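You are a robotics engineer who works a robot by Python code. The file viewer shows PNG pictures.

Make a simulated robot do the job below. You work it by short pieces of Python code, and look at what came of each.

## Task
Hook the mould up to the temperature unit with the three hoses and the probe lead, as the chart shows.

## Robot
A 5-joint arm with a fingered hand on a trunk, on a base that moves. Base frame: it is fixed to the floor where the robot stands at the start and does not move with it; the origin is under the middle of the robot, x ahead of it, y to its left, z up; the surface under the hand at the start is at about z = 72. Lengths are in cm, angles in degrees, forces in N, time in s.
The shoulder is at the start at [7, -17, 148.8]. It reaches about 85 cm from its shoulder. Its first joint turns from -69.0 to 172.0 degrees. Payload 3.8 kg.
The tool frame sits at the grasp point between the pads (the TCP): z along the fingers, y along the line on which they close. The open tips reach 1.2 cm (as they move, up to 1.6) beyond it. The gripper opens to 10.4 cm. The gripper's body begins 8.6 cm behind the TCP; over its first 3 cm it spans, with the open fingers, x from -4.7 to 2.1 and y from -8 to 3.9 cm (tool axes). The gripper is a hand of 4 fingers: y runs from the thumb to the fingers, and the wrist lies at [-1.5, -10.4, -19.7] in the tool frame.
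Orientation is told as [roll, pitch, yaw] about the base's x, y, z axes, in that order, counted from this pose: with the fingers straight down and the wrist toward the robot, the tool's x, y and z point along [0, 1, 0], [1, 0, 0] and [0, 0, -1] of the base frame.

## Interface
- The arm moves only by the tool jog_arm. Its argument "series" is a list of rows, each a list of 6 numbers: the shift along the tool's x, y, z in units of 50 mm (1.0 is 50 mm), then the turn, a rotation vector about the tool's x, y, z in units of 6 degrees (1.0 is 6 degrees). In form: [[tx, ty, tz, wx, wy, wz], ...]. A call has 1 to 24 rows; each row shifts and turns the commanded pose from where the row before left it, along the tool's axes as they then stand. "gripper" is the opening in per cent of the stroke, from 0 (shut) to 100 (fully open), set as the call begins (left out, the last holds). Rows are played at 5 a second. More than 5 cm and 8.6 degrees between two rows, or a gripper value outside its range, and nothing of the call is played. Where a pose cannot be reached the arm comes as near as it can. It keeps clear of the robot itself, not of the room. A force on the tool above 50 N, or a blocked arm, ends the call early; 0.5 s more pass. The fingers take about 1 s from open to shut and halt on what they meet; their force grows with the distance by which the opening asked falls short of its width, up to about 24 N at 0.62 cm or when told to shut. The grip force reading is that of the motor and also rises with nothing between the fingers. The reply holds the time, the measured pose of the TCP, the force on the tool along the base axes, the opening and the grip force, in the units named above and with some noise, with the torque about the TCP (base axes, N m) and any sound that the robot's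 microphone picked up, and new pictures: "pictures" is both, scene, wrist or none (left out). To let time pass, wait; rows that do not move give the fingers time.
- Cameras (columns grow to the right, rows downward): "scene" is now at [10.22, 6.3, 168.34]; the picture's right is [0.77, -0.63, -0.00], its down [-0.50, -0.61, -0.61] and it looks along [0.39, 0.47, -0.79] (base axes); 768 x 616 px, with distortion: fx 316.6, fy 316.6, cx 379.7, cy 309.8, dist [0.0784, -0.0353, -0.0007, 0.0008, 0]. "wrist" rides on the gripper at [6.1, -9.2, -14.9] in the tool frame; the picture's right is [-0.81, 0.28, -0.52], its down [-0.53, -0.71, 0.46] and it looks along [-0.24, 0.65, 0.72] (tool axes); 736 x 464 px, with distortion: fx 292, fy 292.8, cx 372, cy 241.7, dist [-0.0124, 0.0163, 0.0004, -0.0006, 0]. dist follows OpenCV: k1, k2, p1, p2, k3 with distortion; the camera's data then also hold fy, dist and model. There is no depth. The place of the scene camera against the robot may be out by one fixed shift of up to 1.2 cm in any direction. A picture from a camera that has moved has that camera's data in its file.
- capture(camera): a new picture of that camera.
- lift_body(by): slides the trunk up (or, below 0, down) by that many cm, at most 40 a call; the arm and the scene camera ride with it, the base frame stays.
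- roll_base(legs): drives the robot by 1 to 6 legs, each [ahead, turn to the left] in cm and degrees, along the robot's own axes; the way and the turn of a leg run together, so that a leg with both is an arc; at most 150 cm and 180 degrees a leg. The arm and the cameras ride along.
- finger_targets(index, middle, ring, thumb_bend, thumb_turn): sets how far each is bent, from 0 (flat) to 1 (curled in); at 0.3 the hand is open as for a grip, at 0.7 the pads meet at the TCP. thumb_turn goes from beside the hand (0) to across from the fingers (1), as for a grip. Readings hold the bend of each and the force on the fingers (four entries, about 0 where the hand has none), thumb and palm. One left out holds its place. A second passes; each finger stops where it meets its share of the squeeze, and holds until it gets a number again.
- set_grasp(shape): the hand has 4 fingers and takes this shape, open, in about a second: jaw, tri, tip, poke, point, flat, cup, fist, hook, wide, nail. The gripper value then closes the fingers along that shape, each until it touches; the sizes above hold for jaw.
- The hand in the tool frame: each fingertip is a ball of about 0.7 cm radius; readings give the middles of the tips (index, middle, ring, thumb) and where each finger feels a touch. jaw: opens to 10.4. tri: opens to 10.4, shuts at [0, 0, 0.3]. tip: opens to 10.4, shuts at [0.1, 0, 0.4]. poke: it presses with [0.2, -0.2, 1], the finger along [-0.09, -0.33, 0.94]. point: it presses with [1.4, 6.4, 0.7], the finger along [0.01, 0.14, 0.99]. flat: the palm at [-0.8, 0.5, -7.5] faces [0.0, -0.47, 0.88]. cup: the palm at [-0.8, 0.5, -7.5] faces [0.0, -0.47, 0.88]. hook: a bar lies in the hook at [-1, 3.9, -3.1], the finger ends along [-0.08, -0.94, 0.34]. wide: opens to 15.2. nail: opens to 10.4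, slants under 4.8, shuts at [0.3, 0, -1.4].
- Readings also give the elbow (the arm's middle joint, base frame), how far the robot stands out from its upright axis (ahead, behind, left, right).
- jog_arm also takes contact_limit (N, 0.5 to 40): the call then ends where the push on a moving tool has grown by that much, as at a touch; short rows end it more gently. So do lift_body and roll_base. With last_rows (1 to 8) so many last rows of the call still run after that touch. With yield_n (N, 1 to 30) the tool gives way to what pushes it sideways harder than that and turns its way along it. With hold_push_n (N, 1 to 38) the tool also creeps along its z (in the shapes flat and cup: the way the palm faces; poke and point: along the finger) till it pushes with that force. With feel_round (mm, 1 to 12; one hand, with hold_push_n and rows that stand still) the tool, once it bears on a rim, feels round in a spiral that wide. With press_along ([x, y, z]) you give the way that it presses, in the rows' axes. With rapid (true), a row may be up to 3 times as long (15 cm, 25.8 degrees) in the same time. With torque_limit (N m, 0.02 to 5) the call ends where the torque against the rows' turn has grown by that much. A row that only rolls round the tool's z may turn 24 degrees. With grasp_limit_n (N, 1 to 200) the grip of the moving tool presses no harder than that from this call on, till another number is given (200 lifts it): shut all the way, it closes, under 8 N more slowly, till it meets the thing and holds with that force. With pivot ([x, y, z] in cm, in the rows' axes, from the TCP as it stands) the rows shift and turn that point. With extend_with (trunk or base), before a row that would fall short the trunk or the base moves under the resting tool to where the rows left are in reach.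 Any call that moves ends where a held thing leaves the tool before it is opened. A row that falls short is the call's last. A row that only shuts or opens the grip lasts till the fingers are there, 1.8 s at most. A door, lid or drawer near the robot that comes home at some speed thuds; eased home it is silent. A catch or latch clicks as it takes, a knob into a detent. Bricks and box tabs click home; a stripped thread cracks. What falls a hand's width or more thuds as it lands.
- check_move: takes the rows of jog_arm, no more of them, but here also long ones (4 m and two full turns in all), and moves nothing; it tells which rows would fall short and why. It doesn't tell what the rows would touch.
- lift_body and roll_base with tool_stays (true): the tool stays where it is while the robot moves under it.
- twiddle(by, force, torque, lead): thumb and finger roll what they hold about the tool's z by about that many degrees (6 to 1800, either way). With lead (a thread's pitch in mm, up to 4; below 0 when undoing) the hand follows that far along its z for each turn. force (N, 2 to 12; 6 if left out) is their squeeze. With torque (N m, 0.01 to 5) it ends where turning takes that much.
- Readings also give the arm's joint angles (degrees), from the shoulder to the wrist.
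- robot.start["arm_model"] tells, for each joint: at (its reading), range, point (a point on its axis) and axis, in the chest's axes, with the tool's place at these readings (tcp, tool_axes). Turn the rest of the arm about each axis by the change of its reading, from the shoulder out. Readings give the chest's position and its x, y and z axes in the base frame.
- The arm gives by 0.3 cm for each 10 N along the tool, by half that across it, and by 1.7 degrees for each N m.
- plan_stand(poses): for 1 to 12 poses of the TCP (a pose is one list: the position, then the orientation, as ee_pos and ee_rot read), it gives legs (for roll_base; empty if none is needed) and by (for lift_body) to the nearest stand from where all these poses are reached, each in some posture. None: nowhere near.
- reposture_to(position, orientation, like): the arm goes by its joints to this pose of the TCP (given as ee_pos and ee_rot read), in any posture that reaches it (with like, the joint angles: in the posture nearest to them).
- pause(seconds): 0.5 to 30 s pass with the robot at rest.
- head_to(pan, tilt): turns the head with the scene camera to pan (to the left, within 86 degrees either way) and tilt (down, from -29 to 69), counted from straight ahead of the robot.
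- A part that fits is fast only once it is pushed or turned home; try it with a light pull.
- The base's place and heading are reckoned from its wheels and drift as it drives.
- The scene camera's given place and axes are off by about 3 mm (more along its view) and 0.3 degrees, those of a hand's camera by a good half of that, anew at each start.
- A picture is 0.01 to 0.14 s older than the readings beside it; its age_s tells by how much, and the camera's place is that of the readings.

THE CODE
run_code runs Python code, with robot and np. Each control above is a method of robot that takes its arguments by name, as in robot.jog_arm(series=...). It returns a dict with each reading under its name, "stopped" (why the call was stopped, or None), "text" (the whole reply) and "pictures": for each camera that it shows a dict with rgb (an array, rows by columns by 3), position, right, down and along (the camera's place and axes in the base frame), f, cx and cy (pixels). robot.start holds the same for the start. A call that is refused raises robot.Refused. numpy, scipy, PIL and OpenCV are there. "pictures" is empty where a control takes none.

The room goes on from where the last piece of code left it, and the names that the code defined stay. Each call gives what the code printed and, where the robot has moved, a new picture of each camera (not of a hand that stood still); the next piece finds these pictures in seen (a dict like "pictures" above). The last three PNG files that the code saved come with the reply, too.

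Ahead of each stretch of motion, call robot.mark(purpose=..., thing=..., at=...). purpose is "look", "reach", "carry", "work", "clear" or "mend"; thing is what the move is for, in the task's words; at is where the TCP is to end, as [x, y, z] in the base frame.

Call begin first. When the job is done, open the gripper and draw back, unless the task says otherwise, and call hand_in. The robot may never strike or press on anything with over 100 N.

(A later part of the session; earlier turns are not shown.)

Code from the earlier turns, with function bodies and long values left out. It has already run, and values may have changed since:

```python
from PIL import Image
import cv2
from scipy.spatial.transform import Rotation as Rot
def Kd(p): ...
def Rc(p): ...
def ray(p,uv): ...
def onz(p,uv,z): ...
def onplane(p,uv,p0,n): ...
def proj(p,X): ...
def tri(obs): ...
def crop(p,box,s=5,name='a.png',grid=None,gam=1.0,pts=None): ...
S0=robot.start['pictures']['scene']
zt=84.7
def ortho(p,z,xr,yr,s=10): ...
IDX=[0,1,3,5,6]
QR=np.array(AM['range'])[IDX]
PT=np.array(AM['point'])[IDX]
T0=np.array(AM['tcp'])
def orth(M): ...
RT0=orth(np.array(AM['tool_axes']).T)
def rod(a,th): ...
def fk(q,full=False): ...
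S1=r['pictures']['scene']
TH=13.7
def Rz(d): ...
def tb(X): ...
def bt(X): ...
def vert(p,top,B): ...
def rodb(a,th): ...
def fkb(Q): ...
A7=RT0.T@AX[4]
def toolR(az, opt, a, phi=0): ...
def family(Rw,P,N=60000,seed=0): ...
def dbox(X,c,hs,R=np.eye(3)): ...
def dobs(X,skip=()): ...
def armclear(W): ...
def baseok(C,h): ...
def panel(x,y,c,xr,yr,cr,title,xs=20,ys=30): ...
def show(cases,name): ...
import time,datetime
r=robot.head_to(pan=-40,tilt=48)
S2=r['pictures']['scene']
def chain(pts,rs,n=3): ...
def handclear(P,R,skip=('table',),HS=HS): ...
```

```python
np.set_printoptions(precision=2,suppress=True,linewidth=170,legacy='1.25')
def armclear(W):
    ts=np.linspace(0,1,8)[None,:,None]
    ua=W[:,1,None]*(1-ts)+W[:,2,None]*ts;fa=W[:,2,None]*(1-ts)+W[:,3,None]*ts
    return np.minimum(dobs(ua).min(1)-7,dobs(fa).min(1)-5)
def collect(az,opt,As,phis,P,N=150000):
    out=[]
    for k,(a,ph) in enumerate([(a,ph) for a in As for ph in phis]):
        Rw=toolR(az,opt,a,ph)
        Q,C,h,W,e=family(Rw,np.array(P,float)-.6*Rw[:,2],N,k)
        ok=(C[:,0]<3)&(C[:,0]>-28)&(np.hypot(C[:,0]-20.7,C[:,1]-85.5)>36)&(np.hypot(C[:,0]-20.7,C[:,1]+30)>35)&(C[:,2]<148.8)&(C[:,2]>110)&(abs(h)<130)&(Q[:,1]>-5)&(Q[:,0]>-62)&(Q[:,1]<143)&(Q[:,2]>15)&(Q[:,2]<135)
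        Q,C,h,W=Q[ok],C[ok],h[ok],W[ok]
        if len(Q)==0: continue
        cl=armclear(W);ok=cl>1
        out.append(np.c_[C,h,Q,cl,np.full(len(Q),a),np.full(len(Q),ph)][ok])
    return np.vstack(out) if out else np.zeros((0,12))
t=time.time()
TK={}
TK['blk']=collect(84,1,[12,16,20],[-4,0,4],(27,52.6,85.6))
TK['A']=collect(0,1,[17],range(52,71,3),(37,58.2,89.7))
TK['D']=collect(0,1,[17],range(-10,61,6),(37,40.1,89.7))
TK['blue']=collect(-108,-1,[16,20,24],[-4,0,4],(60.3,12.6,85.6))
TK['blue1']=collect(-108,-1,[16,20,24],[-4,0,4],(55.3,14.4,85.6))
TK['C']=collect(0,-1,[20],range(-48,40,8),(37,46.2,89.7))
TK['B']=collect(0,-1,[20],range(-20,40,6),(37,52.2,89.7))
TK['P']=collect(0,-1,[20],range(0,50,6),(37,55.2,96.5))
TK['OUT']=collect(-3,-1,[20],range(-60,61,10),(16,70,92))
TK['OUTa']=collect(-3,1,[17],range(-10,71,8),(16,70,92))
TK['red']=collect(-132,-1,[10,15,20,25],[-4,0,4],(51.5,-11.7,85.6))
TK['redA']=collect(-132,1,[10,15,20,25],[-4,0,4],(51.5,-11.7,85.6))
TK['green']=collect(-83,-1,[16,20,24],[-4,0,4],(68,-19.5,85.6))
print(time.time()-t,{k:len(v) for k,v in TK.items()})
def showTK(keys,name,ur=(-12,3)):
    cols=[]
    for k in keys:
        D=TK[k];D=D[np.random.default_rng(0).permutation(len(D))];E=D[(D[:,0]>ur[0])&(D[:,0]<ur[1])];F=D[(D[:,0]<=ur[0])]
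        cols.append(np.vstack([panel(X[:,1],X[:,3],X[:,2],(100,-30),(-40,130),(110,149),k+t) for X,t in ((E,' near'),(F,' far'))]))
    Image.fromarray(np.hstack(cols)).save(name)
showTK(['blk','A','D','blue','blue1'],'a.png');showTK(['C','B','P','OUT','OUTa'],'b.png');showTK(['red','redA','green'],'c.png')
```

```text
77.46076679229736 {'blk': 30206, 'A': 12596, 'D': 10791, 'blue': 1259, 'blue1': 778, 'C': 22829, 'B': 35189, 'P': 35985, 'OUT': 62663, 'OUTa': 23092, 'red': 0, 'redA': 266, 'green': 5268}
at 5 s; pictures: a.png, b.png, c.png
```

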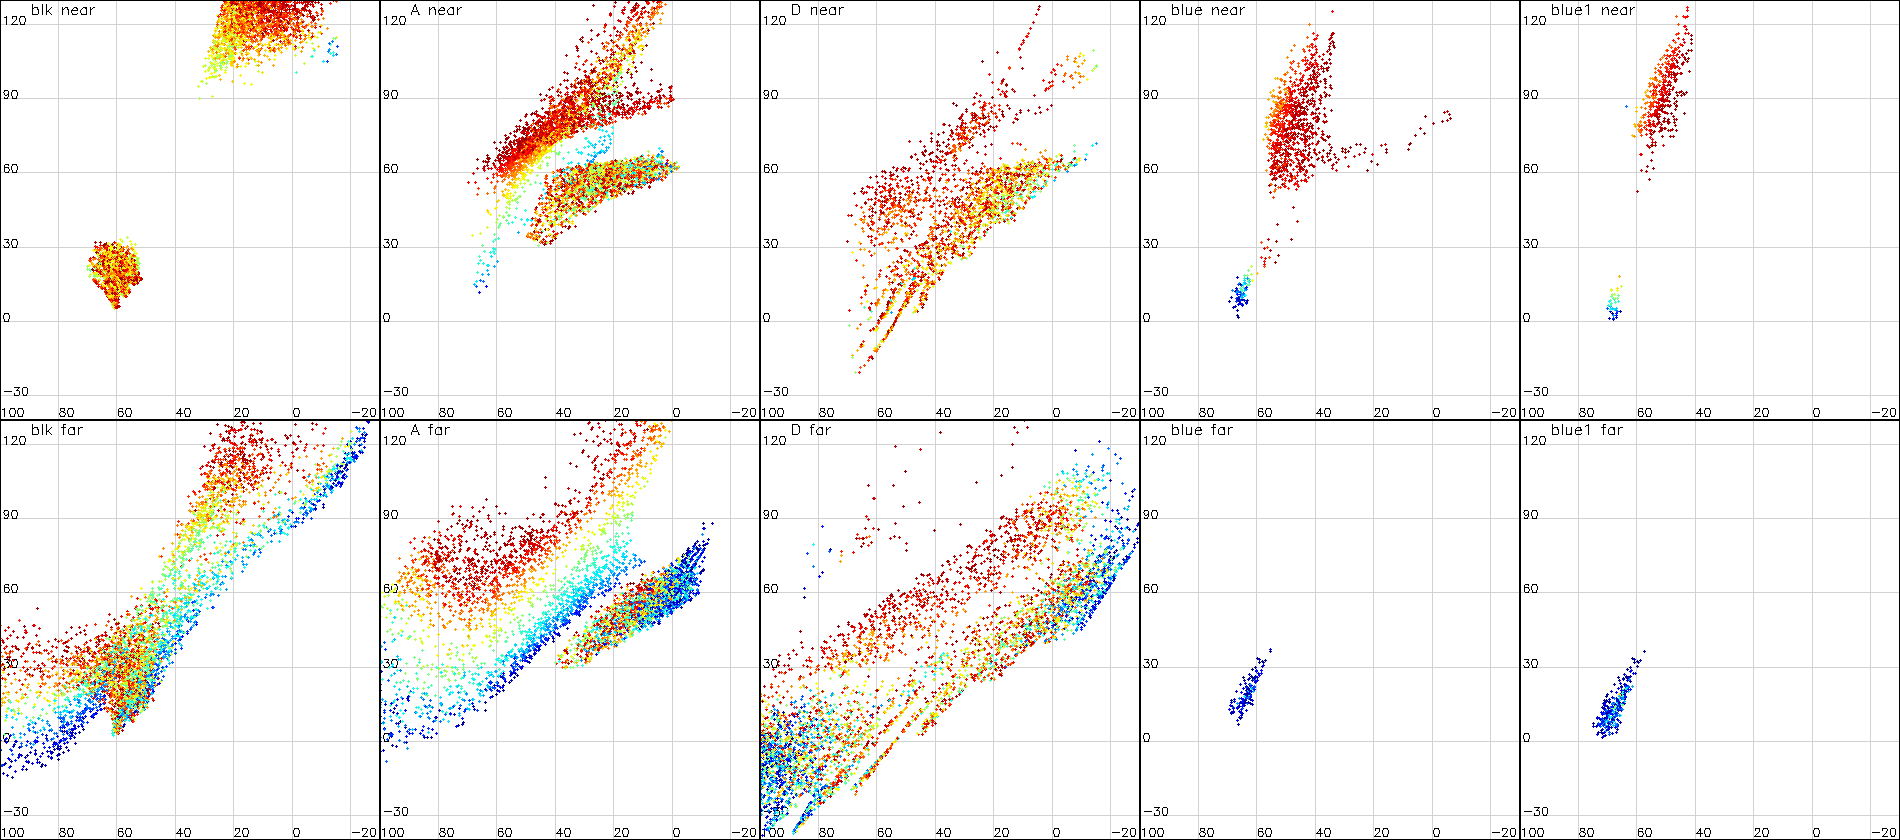

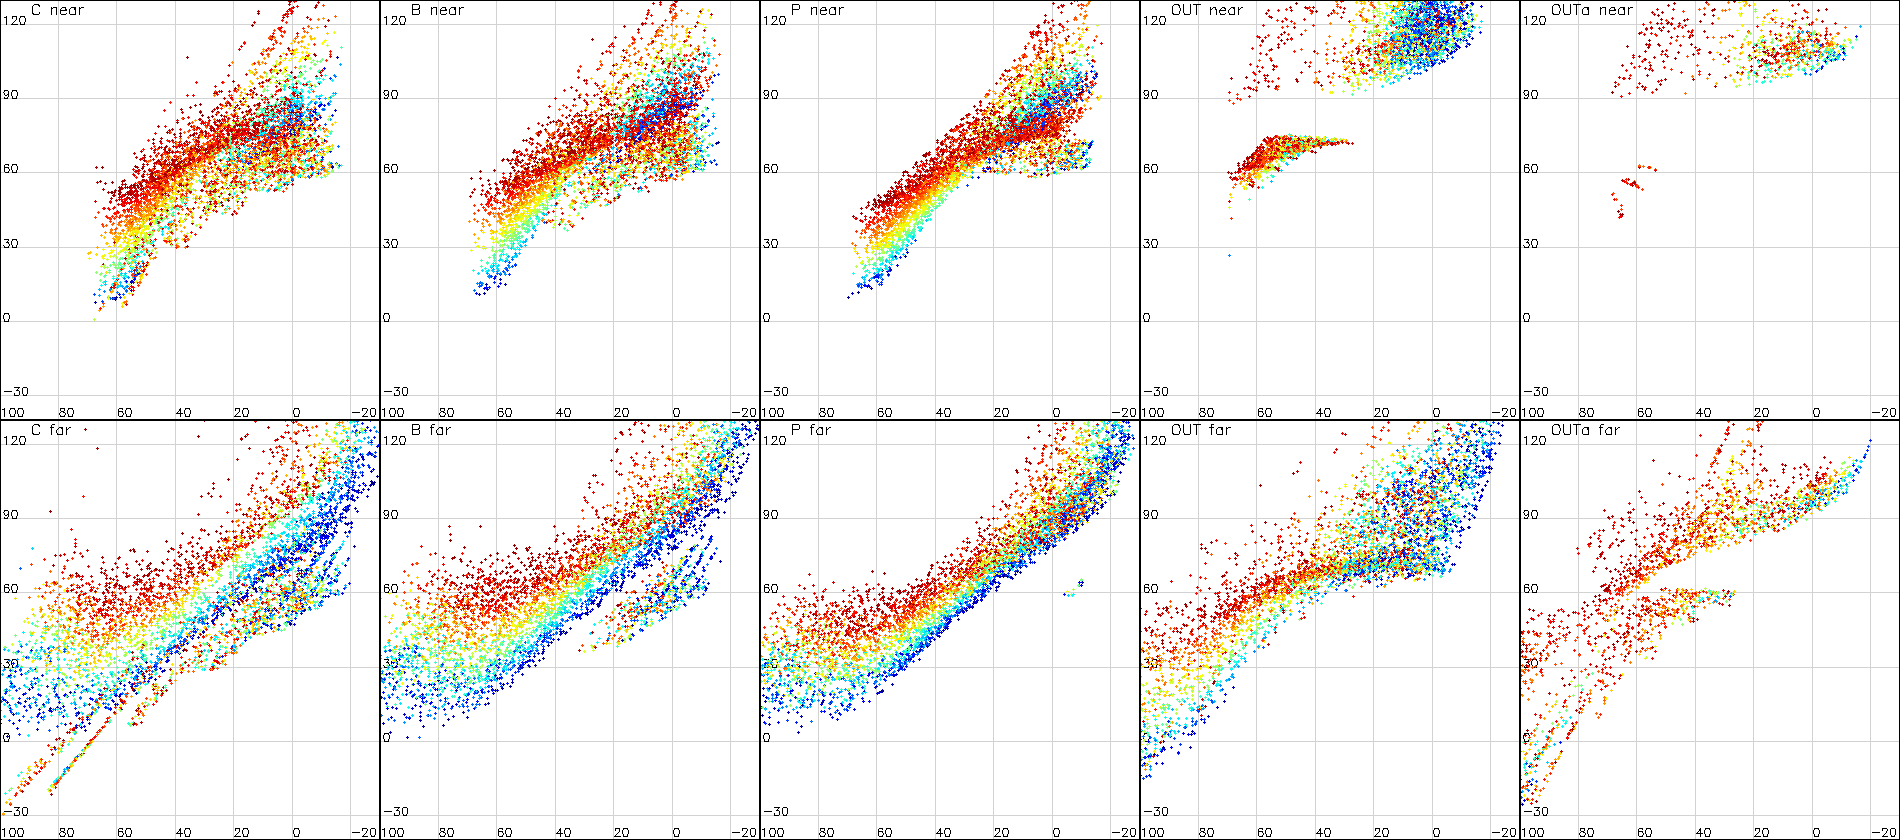

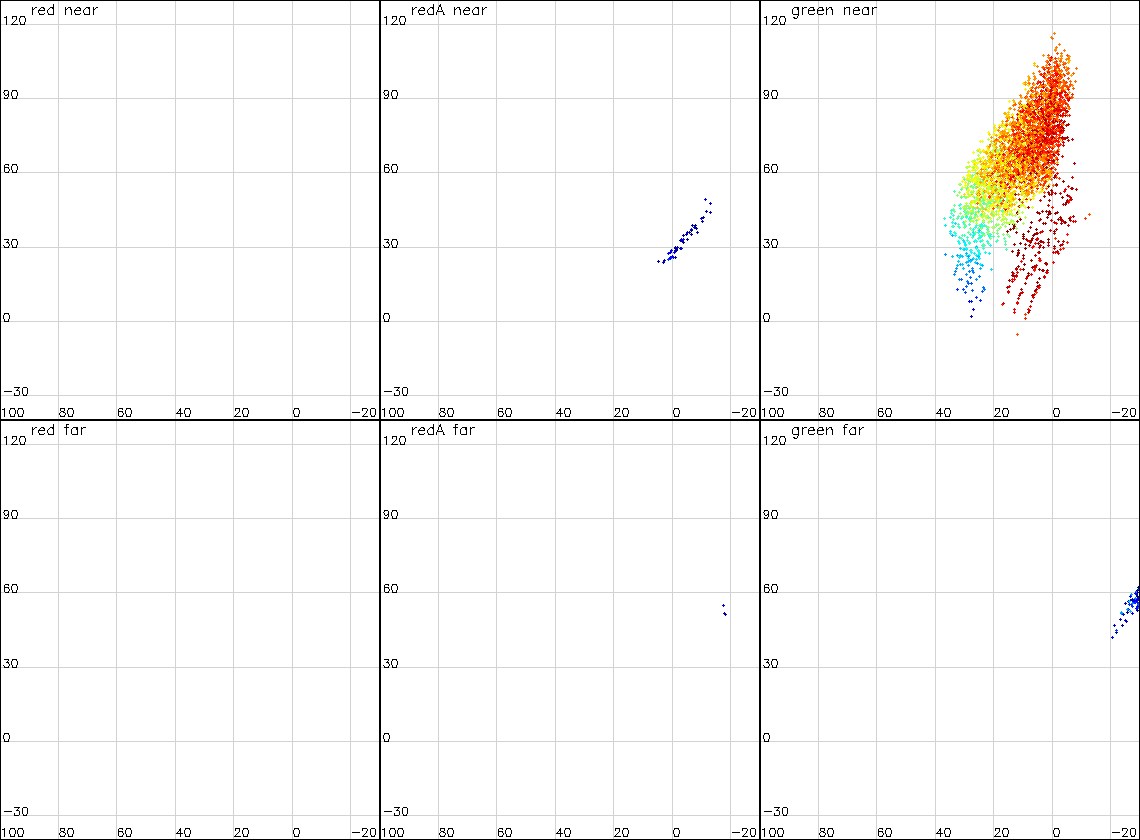

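```python
from scipy.optimize import least_squares, brentq
def rv(R): return Rot.from_matrix(R).as_rotvec()
def fkw(q,B):  # B=(u,v,z,h) chest pose in table frame
    p,R,pts,axs=fk(q,True);Rh=Rz(B[3]);c=np.array(B[:3])
    return Rh@p+c,Rh@R,pts@Rh.T+c,axs@Rh.T
def jac(q,B):
    p,R,pts,axs=fkw(q,B)
    return np.vstack([np.cross(axs,p-pts).T,axs.T])  # per rad
def ikz(P,Rw,B,qi,it=60):
    q=np.array(qi,float);B=np.array(B,float).copy()
    for k in range(it):
        p,R,pts,axs=fkw(q,B);e=np.r_[P-p,20*rv(Rw@R.T)]
        if np.linalg.norm(e)<1e-4: break
        J=np.c_[np.vstack([np.cross(axs,p-pts).T,20*axs.T]),[0,0,20,0,0,0]]
        d=np.linalg.solve(J.T@J+1e-2*min(1,np.linalg.norm(e))*np.eye(6),J.T@e);d*=min(1,0.4/np.abs(d).max())
        q+=np.degrees(d[:5]);B[2]+=20*d[5]
    q=(q+180)%360-180
    return q,B[2],np.linalg.norm(e)
def inlim(q,m=3): return np.all(q>QR[:,0]+m)&np.all(q<QR[:,1]-m)
def ikall(P,Rw,B,zr=(108,148.8)):
    # closed-form-ish seeds: scan trunk height
    sols=[];Rh=Rz(B[3]);a=Rh.T@Rw@A7
    Wt=RT0.T@(PT[3]-T0)
    for z in (112,122,132,142,150):
        W=Rh.T@(P+Rw@Wt-np.array([B[0],B[1],z]))-PT[1];D=np.linalg.norm(W)
        q4=180-np.degrees(np.arccos(np.clip((34.1**2+28.5**2-min(D,62)**2)/(2*34.1*28.5),-1,1)))+11
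        n=np.cross(W,a);n/=np.linalg.norm(n)
        for s in (1,-1):
            m=s*n;al=np.arccos(np.clip((34.1**2+min(D,62)**2-28.5**2)/(2*34.1*min(D,62)),-1,1))+np.radians(5)
            e=rod(m,-al)@W/D;q2=np.degrees(np.arcsin(np.clip(-e[1],-1,1)));q1=np.degrees(np.arctan2(e[0],-e[2]))
            for qq in ((q1,q2),((q1+360)%360-180,180-q2)):
                if not(-90<qq[0]<170): continue
                f=np.cross(m,e);q6=np.degrees(np.arctan2(a@f,a@e))-q4;q6=(q6+180)%360-180
                qi=np.array([qq[0],qq[1],q4,q6,0.]);R=Rh@fk(qi)[1];qi[4]=np.degrees(rv(R.T@Rw)@A7)
                q,zz,err=ikz(P,Rw,[B[0],B[1],z,B[3]],qi,25)
                if err<1e-2 and inlim(q) and zr[0]<zz<zr[1] and not any(np.abs(q-t[0]).max()<1 for t in sols): sols.append((q,zz))
    return sols
def scan(B,P,az,opt,As,phis,pr=True):
    res=[]
    for a in As:
        for ph in phis:
            Rw=toolR(az,opt,a,ph);Pt=np.array(P)-.6*Rw[:,2]
            for q,z in ikall(Pt,Rw,B):
                W=fkw(q,[B[0],B[1],z,B[3]])[2];cl=armclear(W[None])[0]
                res.append((a,ph,q,z,cl))
                if pr: print('  a',a,'phi',ph,'q',np.round(q),'z %.1f armclear %.1f hand %.1f'%(z,cl,handclear(Pt,Rw)))
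    return res
for B in [(-17,55,0,45),(-15,50,0,50),(-15,58,0,35),(-18,45,0,60)]:
    print(B)
    print(' blk2');scan(B,(29.4,52.5,85.6),84,1,[16],[0])
    print(' blk1');scan(B,(24.1,52.8,85.6),84,1,[16],[0])
    print(' D');scan(B,(37,40.1,89.7),0,1,[16],[10,20,30,40,50,60])
    print(' A');scan(B,(37,58.2,89.7),0,1,[16],[55,60,65,70])
```

```text
(-17, 55, 0, 45)
 blk2
 blk1
 D
 A
  a 16 phi 65 q [ -60.  103.  117.  -18. -107.] z 130.2 armclear 7.5 hand 0.6
  a 16 phi 70 q [ -57.   95.  116.  -14. -112.] z 129.7 armclear 6.9 hand 0.8
(-15, 50, 0, 50)
 blk2
 blk1
 D
 A
  a 16 phi 65 q [ -60.  103.  123.  -26. -103.] z 129.4 armclear 7.5 hand 0.6
  a 16 phi 70 q [ -56.   94.  122.  -22. -110.] z 129.0 armclear 6.9 hand 0.8
(-15, 58, 0, 35)
 blk2
  a 16 phi 0 q [-35.  39. 129. -61.  79.] z 131.8 armclear 9.7 hand 3.8
 blk1
 D
  a 16 phi 10 q [-13.  30.  93. -87. 137.] z 147.1 armclear 9.0 hand 2.3
 A
  a 16 phi 60 q [-61. 121. 123. -21. -99.] z 127.7 armclear 8.0 hand 0.5
  a 16 phi 65 q [ -57.  114.  123.  -18. -104.] z 126.5 armclear 7.5 hand 0.6
  a 16 phi 70 q [ -55.  107.  122.  -14. -109.] z 125.7 armclear 6.9 hand 0.8
(-18, 45, 0, 60)
 blk2
  a 16 phi 0 q [-45.  64. 137. -78. 124.] z 126.8 armclear 8.3 hand 3.8
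 blk1
 D
 A
  a 16 phi 65 q [ -60.   97.  115.  -23. -100.] z 131.8 armclear 7.5 hand 0.6
  a 16 phi 70 q [ -56.   88.  114.  -20. -107.] z 131.6 armclear 6.9 hand 0.8
at 5 s; pictures: none, as the robot has not moved
```

```python
def showD(Ds,name):
    cols=[]
    for k,D in Ds:
        D=D[np.random.default_rng(0).permutation(len(D))]
        cols.append(np.vstack([panel(X[:,1],X[:,3],X[:,2],(100,-30),(-40,130),(110,149),k+t) for X,t in ((D[(D[:,0]>-10)],' u>-10'),(D[(D[:,0]<=-10)&(D[:,0]>-19)],' -10..-19'),(D[D[:,0]<=-19],' <-19'))]))
    Image.fromarray(np.hstack(cols)).save(name)
f=lambda k,s:TK[k][s*TK[k][:,8]>0]
showD([('blk',TK['blk']),('A+',f('A',1)),('D+',f('D',1)),('A-',f('A',-1)),('D-',f('D',-1))],'a.png')
print({k:np.percentile(v[:,8],[0,10,50,90,100]) for k,v in TK.items() if len(v)})
```

```text
{'blk': array([ 10.54,  30.08,  88.96, 154.21, 168.  ]), 'A': array([-167.97, -148.42,  -70.44,  164.49,  168.  ]), 'D': array([-167.95,   67.75,  133.39,  162.22,  168.  ]), 'blue': array([-13.49,  -4.98, 114.69, 130.02, 147.43]), 'blue1': array([-49.14, -10.38, 110.33, 128.73, 141.82]), 'C': array([-161.43,  -53.25,   20.09,   96.89,  130.69]), 'B': array([-63.12, -33.54,  26.14,  99.13, 133.08]), 'P': array([-38.55,   1.66,  33.96, 107.32, 137.57]), 'OUT': array([-167.27,  -23.43,    2.62,   45.25,  167.92]), 'OUTa': array([-168.  , -156.  ,   50.65,  156.  ,  168.  ]), 'redA': array([40.8 , 48.27, 77.88, 85.72, 89.11]), 'green': array([-21.35,  28.17,  94.68, 110.54, 127.  ])}
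at 5 s; pictures: a.png
```

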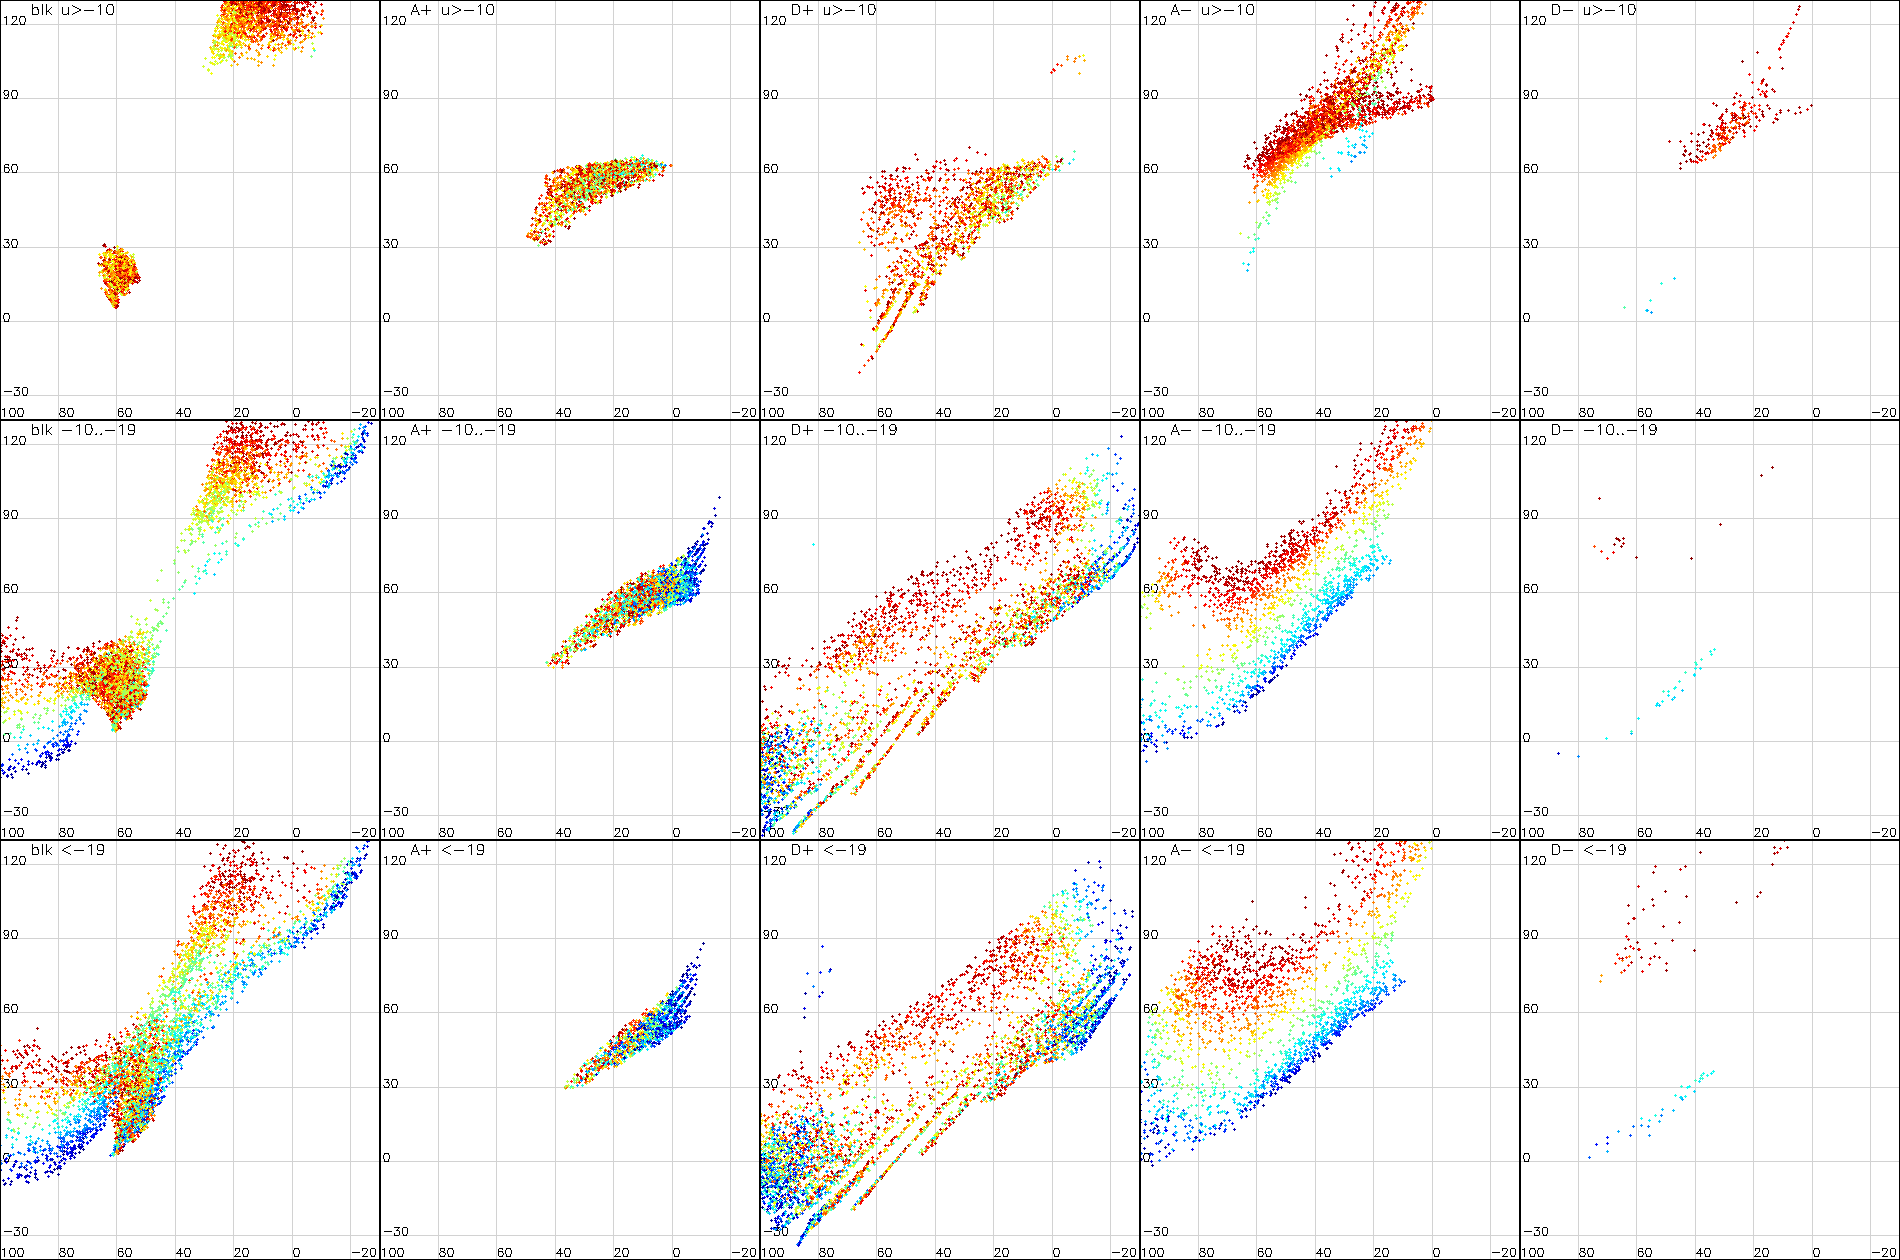

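```python
for uv in [(-16,28),(-20,26),(-20,32)]:
    print('=====',uv)
    for h in (65,75,85,95,105):
        B=(*uv,0,h);print(h,'blk2');scan(B,(29.4,52.5,85.6),84,1,[16],[0]);print(h,'blk1');scan(B,(24.1,52.8,85.6),84,1,[16],[0])
    for h in (35,40,45,50):
        B=(*uv,0,h);print(h,'A');scan(B,(37,58.2,89.7),0,1,[16],[54,57,60,63,66,69])
        print(h,'D');scan(B,(37,40.1,89.7),0,1,[16],range(20,66,4))
```

```text
===== (-16, 28)
65 blk2
65 blk1
75 blk2
  a 16 phi 0 q [-20.  42. 133. -99. 107.] z 125.3 armclear 1.2 hand 3.8
75 blk1
85 blk2
  a 16 phi 0 q [-37.  51. 125. -86. 130.] z 131.5 armclear 3.6 hand 3.8
85 blk1
95 blk2
  a 16 phi 0 q [-52.  58. 120. -78. 151.] z 134.7 armclear 6.7 hand 3.8
95 blk1
  a 16 phi 0 q [-50.  57. 134. -93. 149.] z 129.8 armclear 3.6 hand 5.1
105 blk2
105 blk1
35 A
  a 16 phi 57 q [ 21.  -8.  58. -58. 138.] z 147.3 armclear 7.9 hand 0.4
  a 16 phi 60 q [ 20. -10.  94. -91. 139.] z 129.6 armclear 8.0 hand 0.5
35 D
  a 16 phi 40 q [  8.   6. 103. -99. 135.] z 136.7 armclear 8.4 hand 2.3
40 A
40 D
  a 16 phi 36 q [  5.  10.  99. -96. 139.] z 140.3 armclear 8.5 hand 2.3
  a 16 phi 60 q [-56. 143. 126. -23. -73.] z 122.2 armclear 3.7 hand 2.3
  a 16 phi 64 q [-52. 137. 127. -22. -77.] z 120.1 armclear 2.4 hand 2.3
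45 A
45 D
  a 16 phi 32 q [  3.  13.  95. -93. 144.] z 143.4 armclear 8.7 hand 2.3
  a 16 phi 60 q [-60. 133. 124. -26. -78.] z 125.7 armclear 3.7 hand 2.3
  a 16 phi 64 q [-56. 126. 126. -25. -83.] z 124.0 armclear 2.4 hand 2.3
50 A
50 D
  a 16 phi 28 q [  1.  16.  90. -90. 148.] z 146.5 armclear 9.0 hand 2.3
  a 16 phi 60 q [-63. 123. 123. -28. -84.] z 128.3 armclear 3.5 hand 2.3
  a 16 phi 64 q [-59. 116. 124. -27. -90.] z 127.0 armclear 2.3 hand 2.3
===== (-20, 26)
65 blk2
65 blk1
75 blk2
  a 16 phi 0 q [-17.  41. 120. -88. 104.] z 129.4 armclear 6.5 hand 3.8
75 blk1
  a 16 phi 0 q [ -11.   39.  137. -110.  100.] z 120.9 armclear 2.0 hand 5.1
85 blk2
  a 16 phi 0 q [-31.  48. 112. -77. 124.] z 135.5 armclear 8.9 hand 3.8
85 blk1
  a 16 phi 0 q [-31.  48. 128. -92. 124.] z 129.7 armclear 6.1 hand 5.1
95 blk2
  a 16 phi 0 q [-44.  53. 106. -69. 142.] z 138.9 armclear 9.7 hand 3.8
95 blk1
  a 16 phi 0 q [-45.  54. 121. -82. 144.] z 134.5 armclear 8.6 hand 5.1
105 blk2
  a 16 phi 0 q [-56.  56. 103. -63. 160.] z 140.2 armclear 9.7 hand 3.8
105 blk1
  a 16 phi 0 q [-58.  57. 116. -76. 161.] z 137.0 armclear 10.8 hand 5.1
35 A
  a 16 phi 57 q [ 27.  -8.  70. -76. 139.] z 136.5 armclear 7.9 hand 0.4
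35 D
  a 16 phi 40 q [ 15.   6.  90. -93. 134.] z 138.9 armclear 8.4 hand 2.3
40 A
  a 16 phi 54 q [  34.   -4.   93. -107.  143.] z 120.9 armclear 4.0 hand 0.4
40 D
  a 16 phi 36 q [ 12.  10.  87. -91. 138.] z 141.7 armclear 8.5 hand 2.3
  a 16 phi 64 q [-50. 141. 120. -12. -72.] z 118.2 armclear 2.4 hand 2.3
45 A
45 D
  a 16 phi 32 q [ 11.  13.  82. -88. 142.] z 144.7 armclear 8.7 hand 2.3
  a 16 phi 60 q [-59. 137. 116. -18. -74.] z 124.8 armclear 3.7 hand 2.3
  a 16 phi 64 q [-55. 131. 118. -17. -78.] z 122.7 armclear 2.4 hand 2.3
50 A
50 D
  a 16 phi 24 q [  12.   19.   96. -110.  144.] z 136.2 armclear 9.3 hand 2.3
  a 16 phi 28 q [  9.  16.  77. -85. 146.] z 147.6 armclear 9.0 hand 2.3
  a 16 phi 60 q [-62. 128. 115. -20. -79.] z 127.7 armclear 3.7 hand 2.3
  a 16 phi 64 q [-58. 122. 117. -19. -84.] z 126.0 armclear 2.4 hand 2.3
===== (-20, 32)
65 blk2
  a 16 phi 0 q [-15.  38. 128. -92.  93.] z 126.1 armclear 6.8 hand 3.8
65 blk1
75 blk2
  a 16 phi 0 q [-31.  49. 121. -80. 117.] z 131.9 armclear 8.5 hand 3.8
75 blk1
  a 16 phi 0 q [-30.  48. 138. -97. 115.] z 125.5 armclear 5.3 hand 5.1
85 blk2
  a 16 phi 0 q [-48.  59. 118. -73. 141.] z 134.4 armclear 8.8 hand 3.8
85 blk1
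  a 16 phi 0 q [-49.  60. 133. -87. 142.] z 129.7 armclear 6.4 hand 5.1
95 blk2
95 blk1
105 blk2
105 blk1
35 A
35 D
  a 16 phi 60 q [-54. 142. 118. -12. -78.] z 121.3 armclear 3.7 hand 2.3
  a 16 phi 64 q [-50. 137. 119. -10. -81.] z 119.1 armclear 2.4 hand 2.3
40 A
40 D
  a 16 phi 28 q [  11.   16.  100. -107.  136.] z 135.8 armclear 9.0 hand 2.3
  a 16 phi 60 q [-59. 132. 117. -16. -83.] z 125.2 armclear 3.7 hand 2.3
  a 16 phi 64 q [-55. 127. 118. -14. -87.] z 123.5 armclear 2.4 hand 2.3
45 A
45 D
  a 16 phi 24 q [   7.   19.   94. -101.  141.] z 140.3 armclear 9.3 hand 2.3
  a 16 phi 60 q [-62. 123. 115. -18. -88.] z 128.2 armclear 3.7 hand 2.3
  a 16 phi 64 q [-58. 117. 116. -16. -93.] z 126.9 armclear 2.4 hand 2.3
50 A
50 D
  a 16 phi 20 q [  4.  22.  88. -97. 145.] z 144.1 armclear 9.8 hand 2.3
  a 16 phi 64 q [-60. 107. 113. -17. -98.] z 129.8 armclear 2.4 hand 2.3
at 5 s; pictures: none, as the robot has not moved
```

```python
X,e=tri([(S0,(616.3,503.7)),(S2,(293.7,409.7))]);print('chart TR',tb(X),e)
X,e=tri([(S0,(518,597.5)),(S2,(362,499))]);print('chart BR',tb(X),e)
X,e=tri([(S0,(463.5,372)),(S1,(586.7,465.5)),(S2,(147.5,516.5))]);print('blue tip',tb(X),e)
print('table FR',tb(onz(S2,(418,467),zt)),'bench2',tb(onz(S2,(420,478),72)),tb(onz(S2,(505,330),72)))
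def drive(B,legs,n=10):
    x,y,h=B;out=[(x,y,h)]
    for d,t in legs:
        for i in range(n):
            hm=np.radians(h+t/n/2);x+=d/n*np.cos(hm);y+=d/n*np.sin(hm);h+=t/n;out.append((x,y,h))
    return np.array(out)
def chkdrive(path):
    col=np.array([[-27,13],[-27,-13],[13,11],[13,-11]]);mu=-99;ml=99
    for x,y,h in path:
        c=col@Rz(h)[:2,:2].T+[x,y];mu=max(mu,c[:,0].max());ml=min(ml,np.hypot(x-20.7,y+30),np.hypot(x-20.7,y-85.5))
    return 'max u of body %.1f, nearest leg %.1f, min u %.1f'%(mu,ml,path[:,0].min())
B0=(0,0,-TH)
def res(p):
    e=drive(B0,[(p[0],p[1]),(p[2],95.7-p[1])])[-1];return [e[0]+20,e[1]-26]
for t1 in (50,70,85,95):
    s=least_squares(lambda p:res([p[0],t1,p[1]]),[-25,35]);L=[(s.x[0],t1),(s.x[1],95.7-t1)];print(L,chkdrive(drive(B0,L)))
```

```text
chart TR [ 37.36 -19.24 113.92] [array([ 0.3, -0.4]), array([0.2, 0.3])]
chart BR [ 22.68 -19.01  89.57] [array([ 0.2, -0.4]), array([0.2, 0.3])]
blue tip [56.92  9.42 89.25] [array([-0.1, -0.2]), array([ 0.5, -0. ]), array([0.5, 0.3])]
table FR [ 16.71 -33.04  84.7 ] bench2 [ 15.84 -34.75  72.  ] [ 16.63 -98.42  72.  ]
[(-42.46437622539156, 50), (40.73607638143731, 45.7)] max u of body 15.2, nearest leg 36.4, min u -40.3
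[(-40.11715653869924, 70), (42.8274578083323, 25.700000000000003)] max u of body 15.2, nearest leg 36.4, min u -35.1
[(-37.67436310379843, 85), (43.790327916745, 10.700000000000003)] max u of body 15.2, nearest leg 36.4, min u -30.1
[(-35.69759601743315, 95), (44.149082030832524, 0.7000000000000028)] max u of body 15.2, nearest leg 36.4, min u -26.4
at 5 s; pictures: none, as the robot has not moved
```

```python
R00=np.array([[0,1,0],[1,0,0],[0,0,-1.]]).T
def rpy2R(e): return Rot.from_euler('xyz',e,degrees=True).as_matrix()@R00
def R2rpy(R): return Rot.from_matrix(R@R00.T).as_euler('xyz',degrees=True)
LOG=[]
class St:
    def __init__(s,r):
        s.r=r;s.P=np.array(r['ee_pos']);s.R=rpy2R(r['ee_rot']);s.q=np.array(r['joint angles'])[IDX]
        s.C=np.array(r['chest position']);s.RC=orth(np.array(r['chest axes']).T);s.h=np.degrees(np.arctan2(s.RC[1,0],s.RC[0,0]));s.F=np.array(r['force'])
        s.tips=np.array(r['fingertips'])
def upd(r):
    global cur
    cur=St(r);LOG.append(cur);return r
def fkbase(q,s=None,dz=0):
    s=s or cur;p,R=fk(q);return s.RC@p+s.C+[0,0,dz],s.RC@R
def rows_from(poses):
    rows=[]
    for (p0,R0),(p1,R1) in zip(poses[:-1],poses[1:]):
        rows.append(np.r_[R0.T@(p1-p0)/5,np.degrees(rv(R0.T@R1))/6].round(5).tolist())
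    return rows
def resample(poses,qs,vmax=3.5,wmax=7.0,ease=True):
    c=[0]
    for (p0,R0),(p1,R1) in zip(poses[:-1],poses[1:]): c.append(c[-1]+max(np.linalg.norm(p1-p0)/vmax,np.degrees(np.linalg.norm(rv(R0.T@R1)))/wmax,1e-9))
    c=np.array(c);w=np.ones(int(np.ceil(c[-1]))+(1 if ease and c[-1]>1.5 else 0))
    if ease and len(w)>2: w[0]=w[-1]=.5
    s=np.r_[0,np.cumsum(w)]/w.sum()*c[-1];qs=np.array(qs)
    return np.array([np.interp(s,c,qs[:,i]) for i in range(qs.shape[1])]).T
def qpath_rows(qs,vmax=3.5,wmax=7.0):
    qq=resample([fkbase(q) for q in qs],qs,vmax,wmax)
    return rows_from([fkbase(q) for q in qq]),qq
def brief(r):
    for k in ('stopped','time_s','ee_pos','ee_rot','force','torque','finger_gap','gripper_force','finger forces','fingertips','joint angles','chest position'): 
        if k in r: print(k,r[k],end='; ' if k not in('torque','finger forces','fingertips') else '\n')
    known=('time_s','ee_pos','ee_rot','force:','torque','finger_gap','gripper_force','shape','bend','finger forces','fingertips','joint angles','elbow','trunk travel','robot x','stands out','chest','head pan')
    print();[print('  >>',l) for l in r['text'].split('\n') if not l.startswith(known)]
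def ik5(P,Rw,B,qi,wr=(20,20,20),it=80):
    q=np.array(qi,float);Wm=Rw@np.diag(wr)@Rw.T if np.ndim(wr)==1 else wr
    def f(q):
        p,R=fkw(q,B)[:2];return np.r_[10*(p-P),Wm@rv(R@Rw.T)]
    s=least_squares(f,np.clip(q,QR[:,0]+3.01,QR[:,1]-3.01),bounds=(QR[:,0]+3,QR[:,1]-3));p,R=fkw(s.x,B)[:2]
    return s.x,np.linalg.norm(p-P),np.degrees(np.linalg.norm(rv(R@Rw.T)))
c=robot.capture(camera='wrist');print(c.keys(),c['text'])
upd(r);print(fkbase(cur.q)[0],cur.P)
Bs=(-20,26,148.74,82)
print(scan(Bs,(29.4,52.5,85.6),84,1,[16],[0]))
for P in [(29,50,119),(32,48,119),(34,46,119)]:
    print(ik5(np.array(P),toolR(84,1,16),Bs,[-30,50,115,-80,120]))
```

```text
dict_keys(['stopped', 'text', 'taken', 'pictures']) taken
[ 49.33 -34.22 115.32] [ 49.36 -34.23 115.36]
  a 16 phi 0 q [-27.  46. 114. -79. 118.] z 134.0 armclear 8.4 hand 3.8
[(16, 0, array([-27.29,  46.06, 113.96, -79.48, 118.06]), 133.99771897310922, 8.373060078655552)]
(array([ -32.22,   69.52,  141.  , -112.  ,  125.58]), 1.0164367989271406, 21.19355280734059)
(array([ -50.45,   86.04,  140.49, -112.  ,  159.94]), 0.19040905271735198, 26.632009182693498)
(array([ -55.71,   88.67,  136.9 , -112.  ,  169.  ]), 1.1310853903924882, 30.372894998251034)
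at 5 s; pictures: none, as the robot has not moved
```

```python
def qclear(q,B,skip=('table',)):
    p,R,W,_=fkw(q,B);return round(handclear(p,R,skip),1),round(armclear(W[None])[0],1)
qp=np.array([-27,46,114,-79,118.])
for qm in ([-45,112,115,-10,128],[-35,100,115,-35,125],[-25,85,115,-55,122],[-15,65,115,-65,120],[-10,55,115,-70,118]):
    qm=np.array(qm,float);p,R,W,_=fkw(qm,Bs);print(qm,'tcp',p,'rob',fk(qm)[0],'z',R[:,2],'elbow',W[2],qclear(qm,Bs))
    print('   ',[round(fk(cur.q+(qm-cur.q)*t)[0][2]+148.7,1) for t in np.linspace(0,1,6)],[qclear(qm+(qp-qm)*t,Bs) for t in np.linspace(0,1,6)])
```

```text
[-45. 112. 115. -10. 128.] tcp [ 18.22  66.6  116.12] rob [ 45.53 -32.2  -32.62] z [-0.34  0.07 -0.94] elbow [ 30.45  37.17 155.65] (7.9, 23.1)
    [115.3, 115.4, 115.5, 115.6, 115.8, 116.1] [(7.9, 23.1), (7.3, 21.6), (5.3, 19.9), (2.1, 18.1), (1.2, 16.3), (6.2, 14.4)]
[-35. 100. 115. -35. 125.] tcp [ 28.88  70.73 120.79] rob [ 51.1  -42.18 -27.95] z [-0.06  0.41 -0.91] elbow [ 31.65  31.67 151.89] (12.4, 24.2)
    [115.3, 116.8, 118.2, 119.3, 120.1, 120.8] [(12.4, 24.2), (9.7, 21.9), (6.2, 19.6), (2.1, 17.6), (1.9, 15.9), (6.2, 14.4)]
[-25.  85. 115. -55. 122.] tcp [ 36.14  69.29 122.81] rob [ 50.68 -49.57 -25.93] z [ 0.15  0.54 -0.83] elbow [ 31.43  27.28 144.82] (14.3, 23.5)
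    [115.3, 118.1, 120.5, 122.1, 122.8, 122.8] [(14.3, 23.5), (10.0, 20.9), (5.6, 18.7), (1.4, 16.8), (2.4, 15.3), (6.2, 14.4)]
[-15.  65. 115. -65. 120.] tcp [ 35.43  68.25 119.23] rob [ 49.56 -49.01 -29.51] z [ 0.12  0.61 -0.78] elbow [ 28.09  25.44 134.13] (11.0, 18.1)
    [115.3, 118.8, 121.2, 122.0, 121.2, 119.2] [(11.0, 18.1), (7.0, 16.9), (3.1, 16.0), (-0.0, 15.5), (2.4, 14.7), (6.2, 14.4)]
[-10.  55. 115. -70. 118.] tcp [ 33.25  68.73 117.01] rob [ 49.72 -46.78 -31.73] z [ 0.08  0.64 -0.77] elbow [ 25.21  26.24 129.06] (8.8, 15.4)
    [115.3, 119.2, 121.4, 121.5, 119.7, 117.0] [(8.8, 15.4), (5.1, 15.1), (1.6, 15.0), (-0.8, 14.8), (2.4, 14.3), (6.2, 14.4)]
at 5 s; pictures: none, as the robot has not moved
```

```python
qm=np.array([-33,88,115,-62,124.])
print(fkw(qm,Bs)[0],fkbase(qm)[0],qclear(qm,Bs))
rows,qq=qpath_rows([cur.q+(qm-cur.q)*t for t in np.linspace(0,1,21)],4,7.5)
print(len(rows));c=robot.check_move(series=rows);print(c)
```

```text
[ 38.17  64.93 119.05] [ 46.64 -52.14 119.04] (10.5, 21.7)
9
{'stopped': None, 'text': 'every row is in reach\nfingertips at the last pose, as now bent (base frame): [[50.5, -56.0, 121.4], [49.2, -57.2, 120.9], [42.1, -52.2, 123.0], [43.6, -47.8, 116.3]]', 'every row is in reach': '', 'fingertips at the last pose, as now bent (base frame)': [[50.5, -56.0, 121.4], [49.2, -57.2, 120.9], [42.1, -52.2, 123.0], [43.6, -47.8, 116.3]], 'pictures': {}}
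at 5 s; pictures: scene, wrist
```

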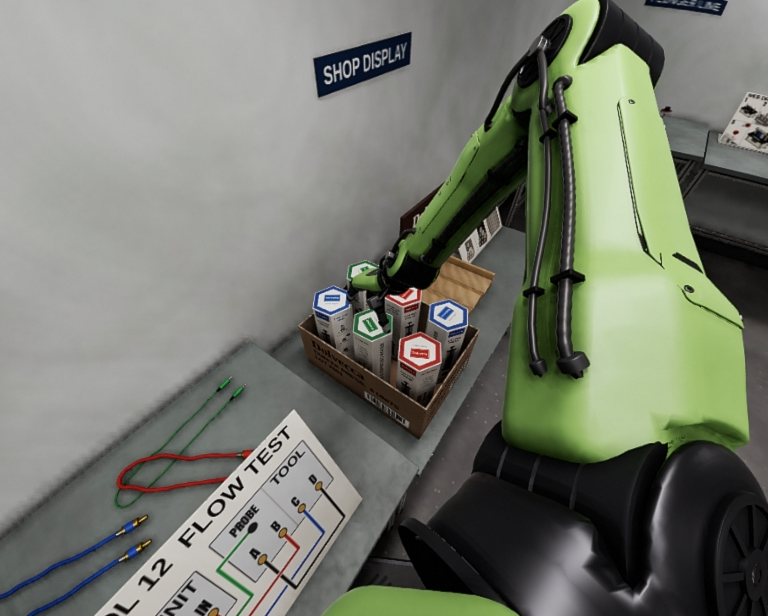

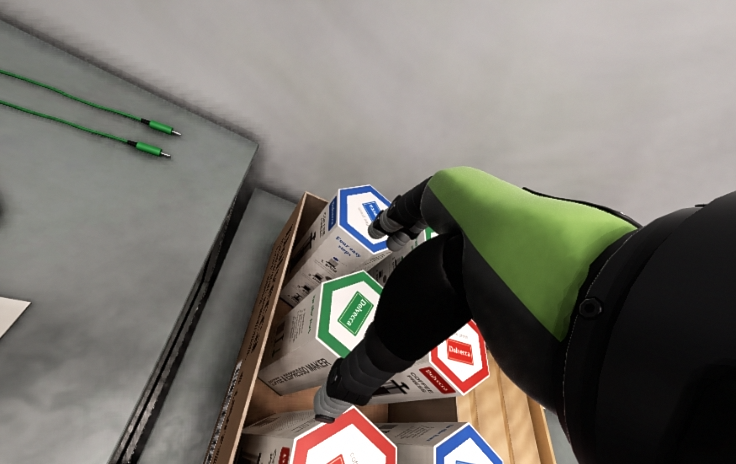

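```python
s=least_squares(lambda p:drive(B0,[(p[0],50),(0,45.7),(p[1],0)])[-1][:2]-[-20,26],[-25,35]);L=[[round(s.x[0],1),50],[0,45.7],[round(s.x[1],1),0]]
print(L,chkdrive(drive(B0,L)))
robot.mark(purpose="reach",thing="black hose, first plug",at=bt([29.4,52.5,86.2]).round(1).tolist())
r=upd(robot.jog_arm(series=rows,gripper=38));brief(r)
print(fkbase(cur.q)[0],np.degrees(rv(fkbase(cur.q)[1]@cur.R.T)))
r=upd(robot.roll_base(legs=L));brief(r);print(r['robot x, y, heading'],cur.h)
S3=r['pictures']['scene']
```

```text
[[-25.6, 50], [0, 45.7], [31.2, 0]] max u of body 15.2, nearest leg 36.4, min u -24.3
stopped None; time_s 7.2; ee_pos [46.53, -52.2, 118.96]; ee_rot [13.9, -24.4, -54.9]; force [-0.3, -0.2, 0.0]; torque [0.0, 0.03, 0.0]
finger_gap 3.88; gripper_force 0.0; finger forces [0.0, 0.1, 0.0, 0.0, 0.0, 0.0]
fingertips [[0.85, 2.72, 0.39], [-0.89, 2.74, 0.39], [-2.46, -0.69, -5.54], [0.02, -2.79, 0.27]]
joint angles [-33.7, 88.6, 0.0, 115.1, 0.0, -62.0, 125.1]; chest position [-0.01, 0.04, 148.79]; 
  >> joints allow a turn about the tool's z of: [0.0, 0.0]
[ 46.54 -52.06 118.95] [-0.07 -0.07  0.04]
stopped None; time_s 13.9; ee_pos [20.48, 72.0, 119.17]; ee_rot [14.0, -24.7, 41.8]; force [-0.8, -0.8, 1.6]; torque [-0.02, -0.01, 0.02]
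finger_gap 3.88; gripper_force 0.0; finger forces [0.1, 0.0, 0.0, 0.0, 0.0, 0.0]
fingertips [[0.85, 2.72, 0.39], [-0.89, 2.74, 0.39], [-2.46, -0.69, -5.54], [0.02, -2.79, 0.27]]
joint angles [-33.7, 88.8, 0.0, 115.2, 0.0, -62.1, 125.2]; chest position [-25.92, 19.65, 148.66]; 
[-26.37, 19.95, 96.6] 96.6729878090702
at 14 s; pictures: scene, wrist
```

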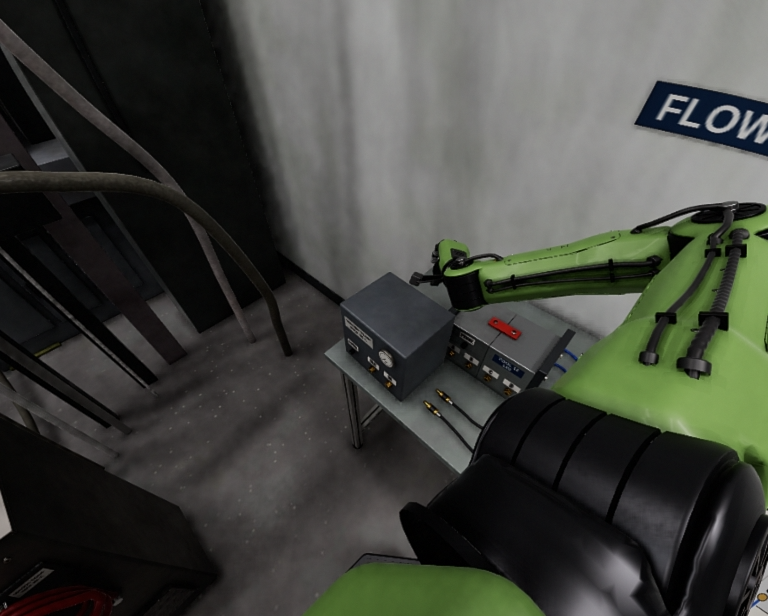

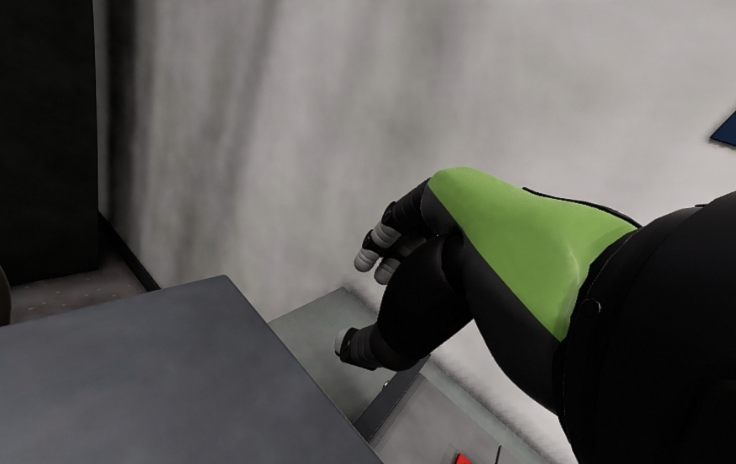

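```python
def avgcap(cam,n=4):
    ps=[robot.capture(camera=cam)['pictures'][cam] for i in range(n)]
    p=dict(ps[0]);p['rgb']=np.mean([x['rgb'].astype(float) for x in ps],0).round().astype(np.uint8)
    for k in ('position','right','down','along'): p[k]=np.mean([x[k] for x in ps],0)
    p['st']=cur;return p
S3=avgcap('scene');W3=avgcap('wrist')
print(S3['position'],W3['position'],tb(cur.C))
crop(S3,(315,260,465,440),8,'a.png',grid=10,gam=0.7)
crop(S3,(415,290,595,440),8,'b.png',grid=10,gam=0.7)
crop(S0,(135,215,405,400),6,'c.png',grid=10,gam=0.7)
```

```text
[-21.62  31.79 168.97] [  7.97  63.77 129.87] [-20.53  25.23 148.66]
at 14 s; pictures: a.png, b.png, c.png
```

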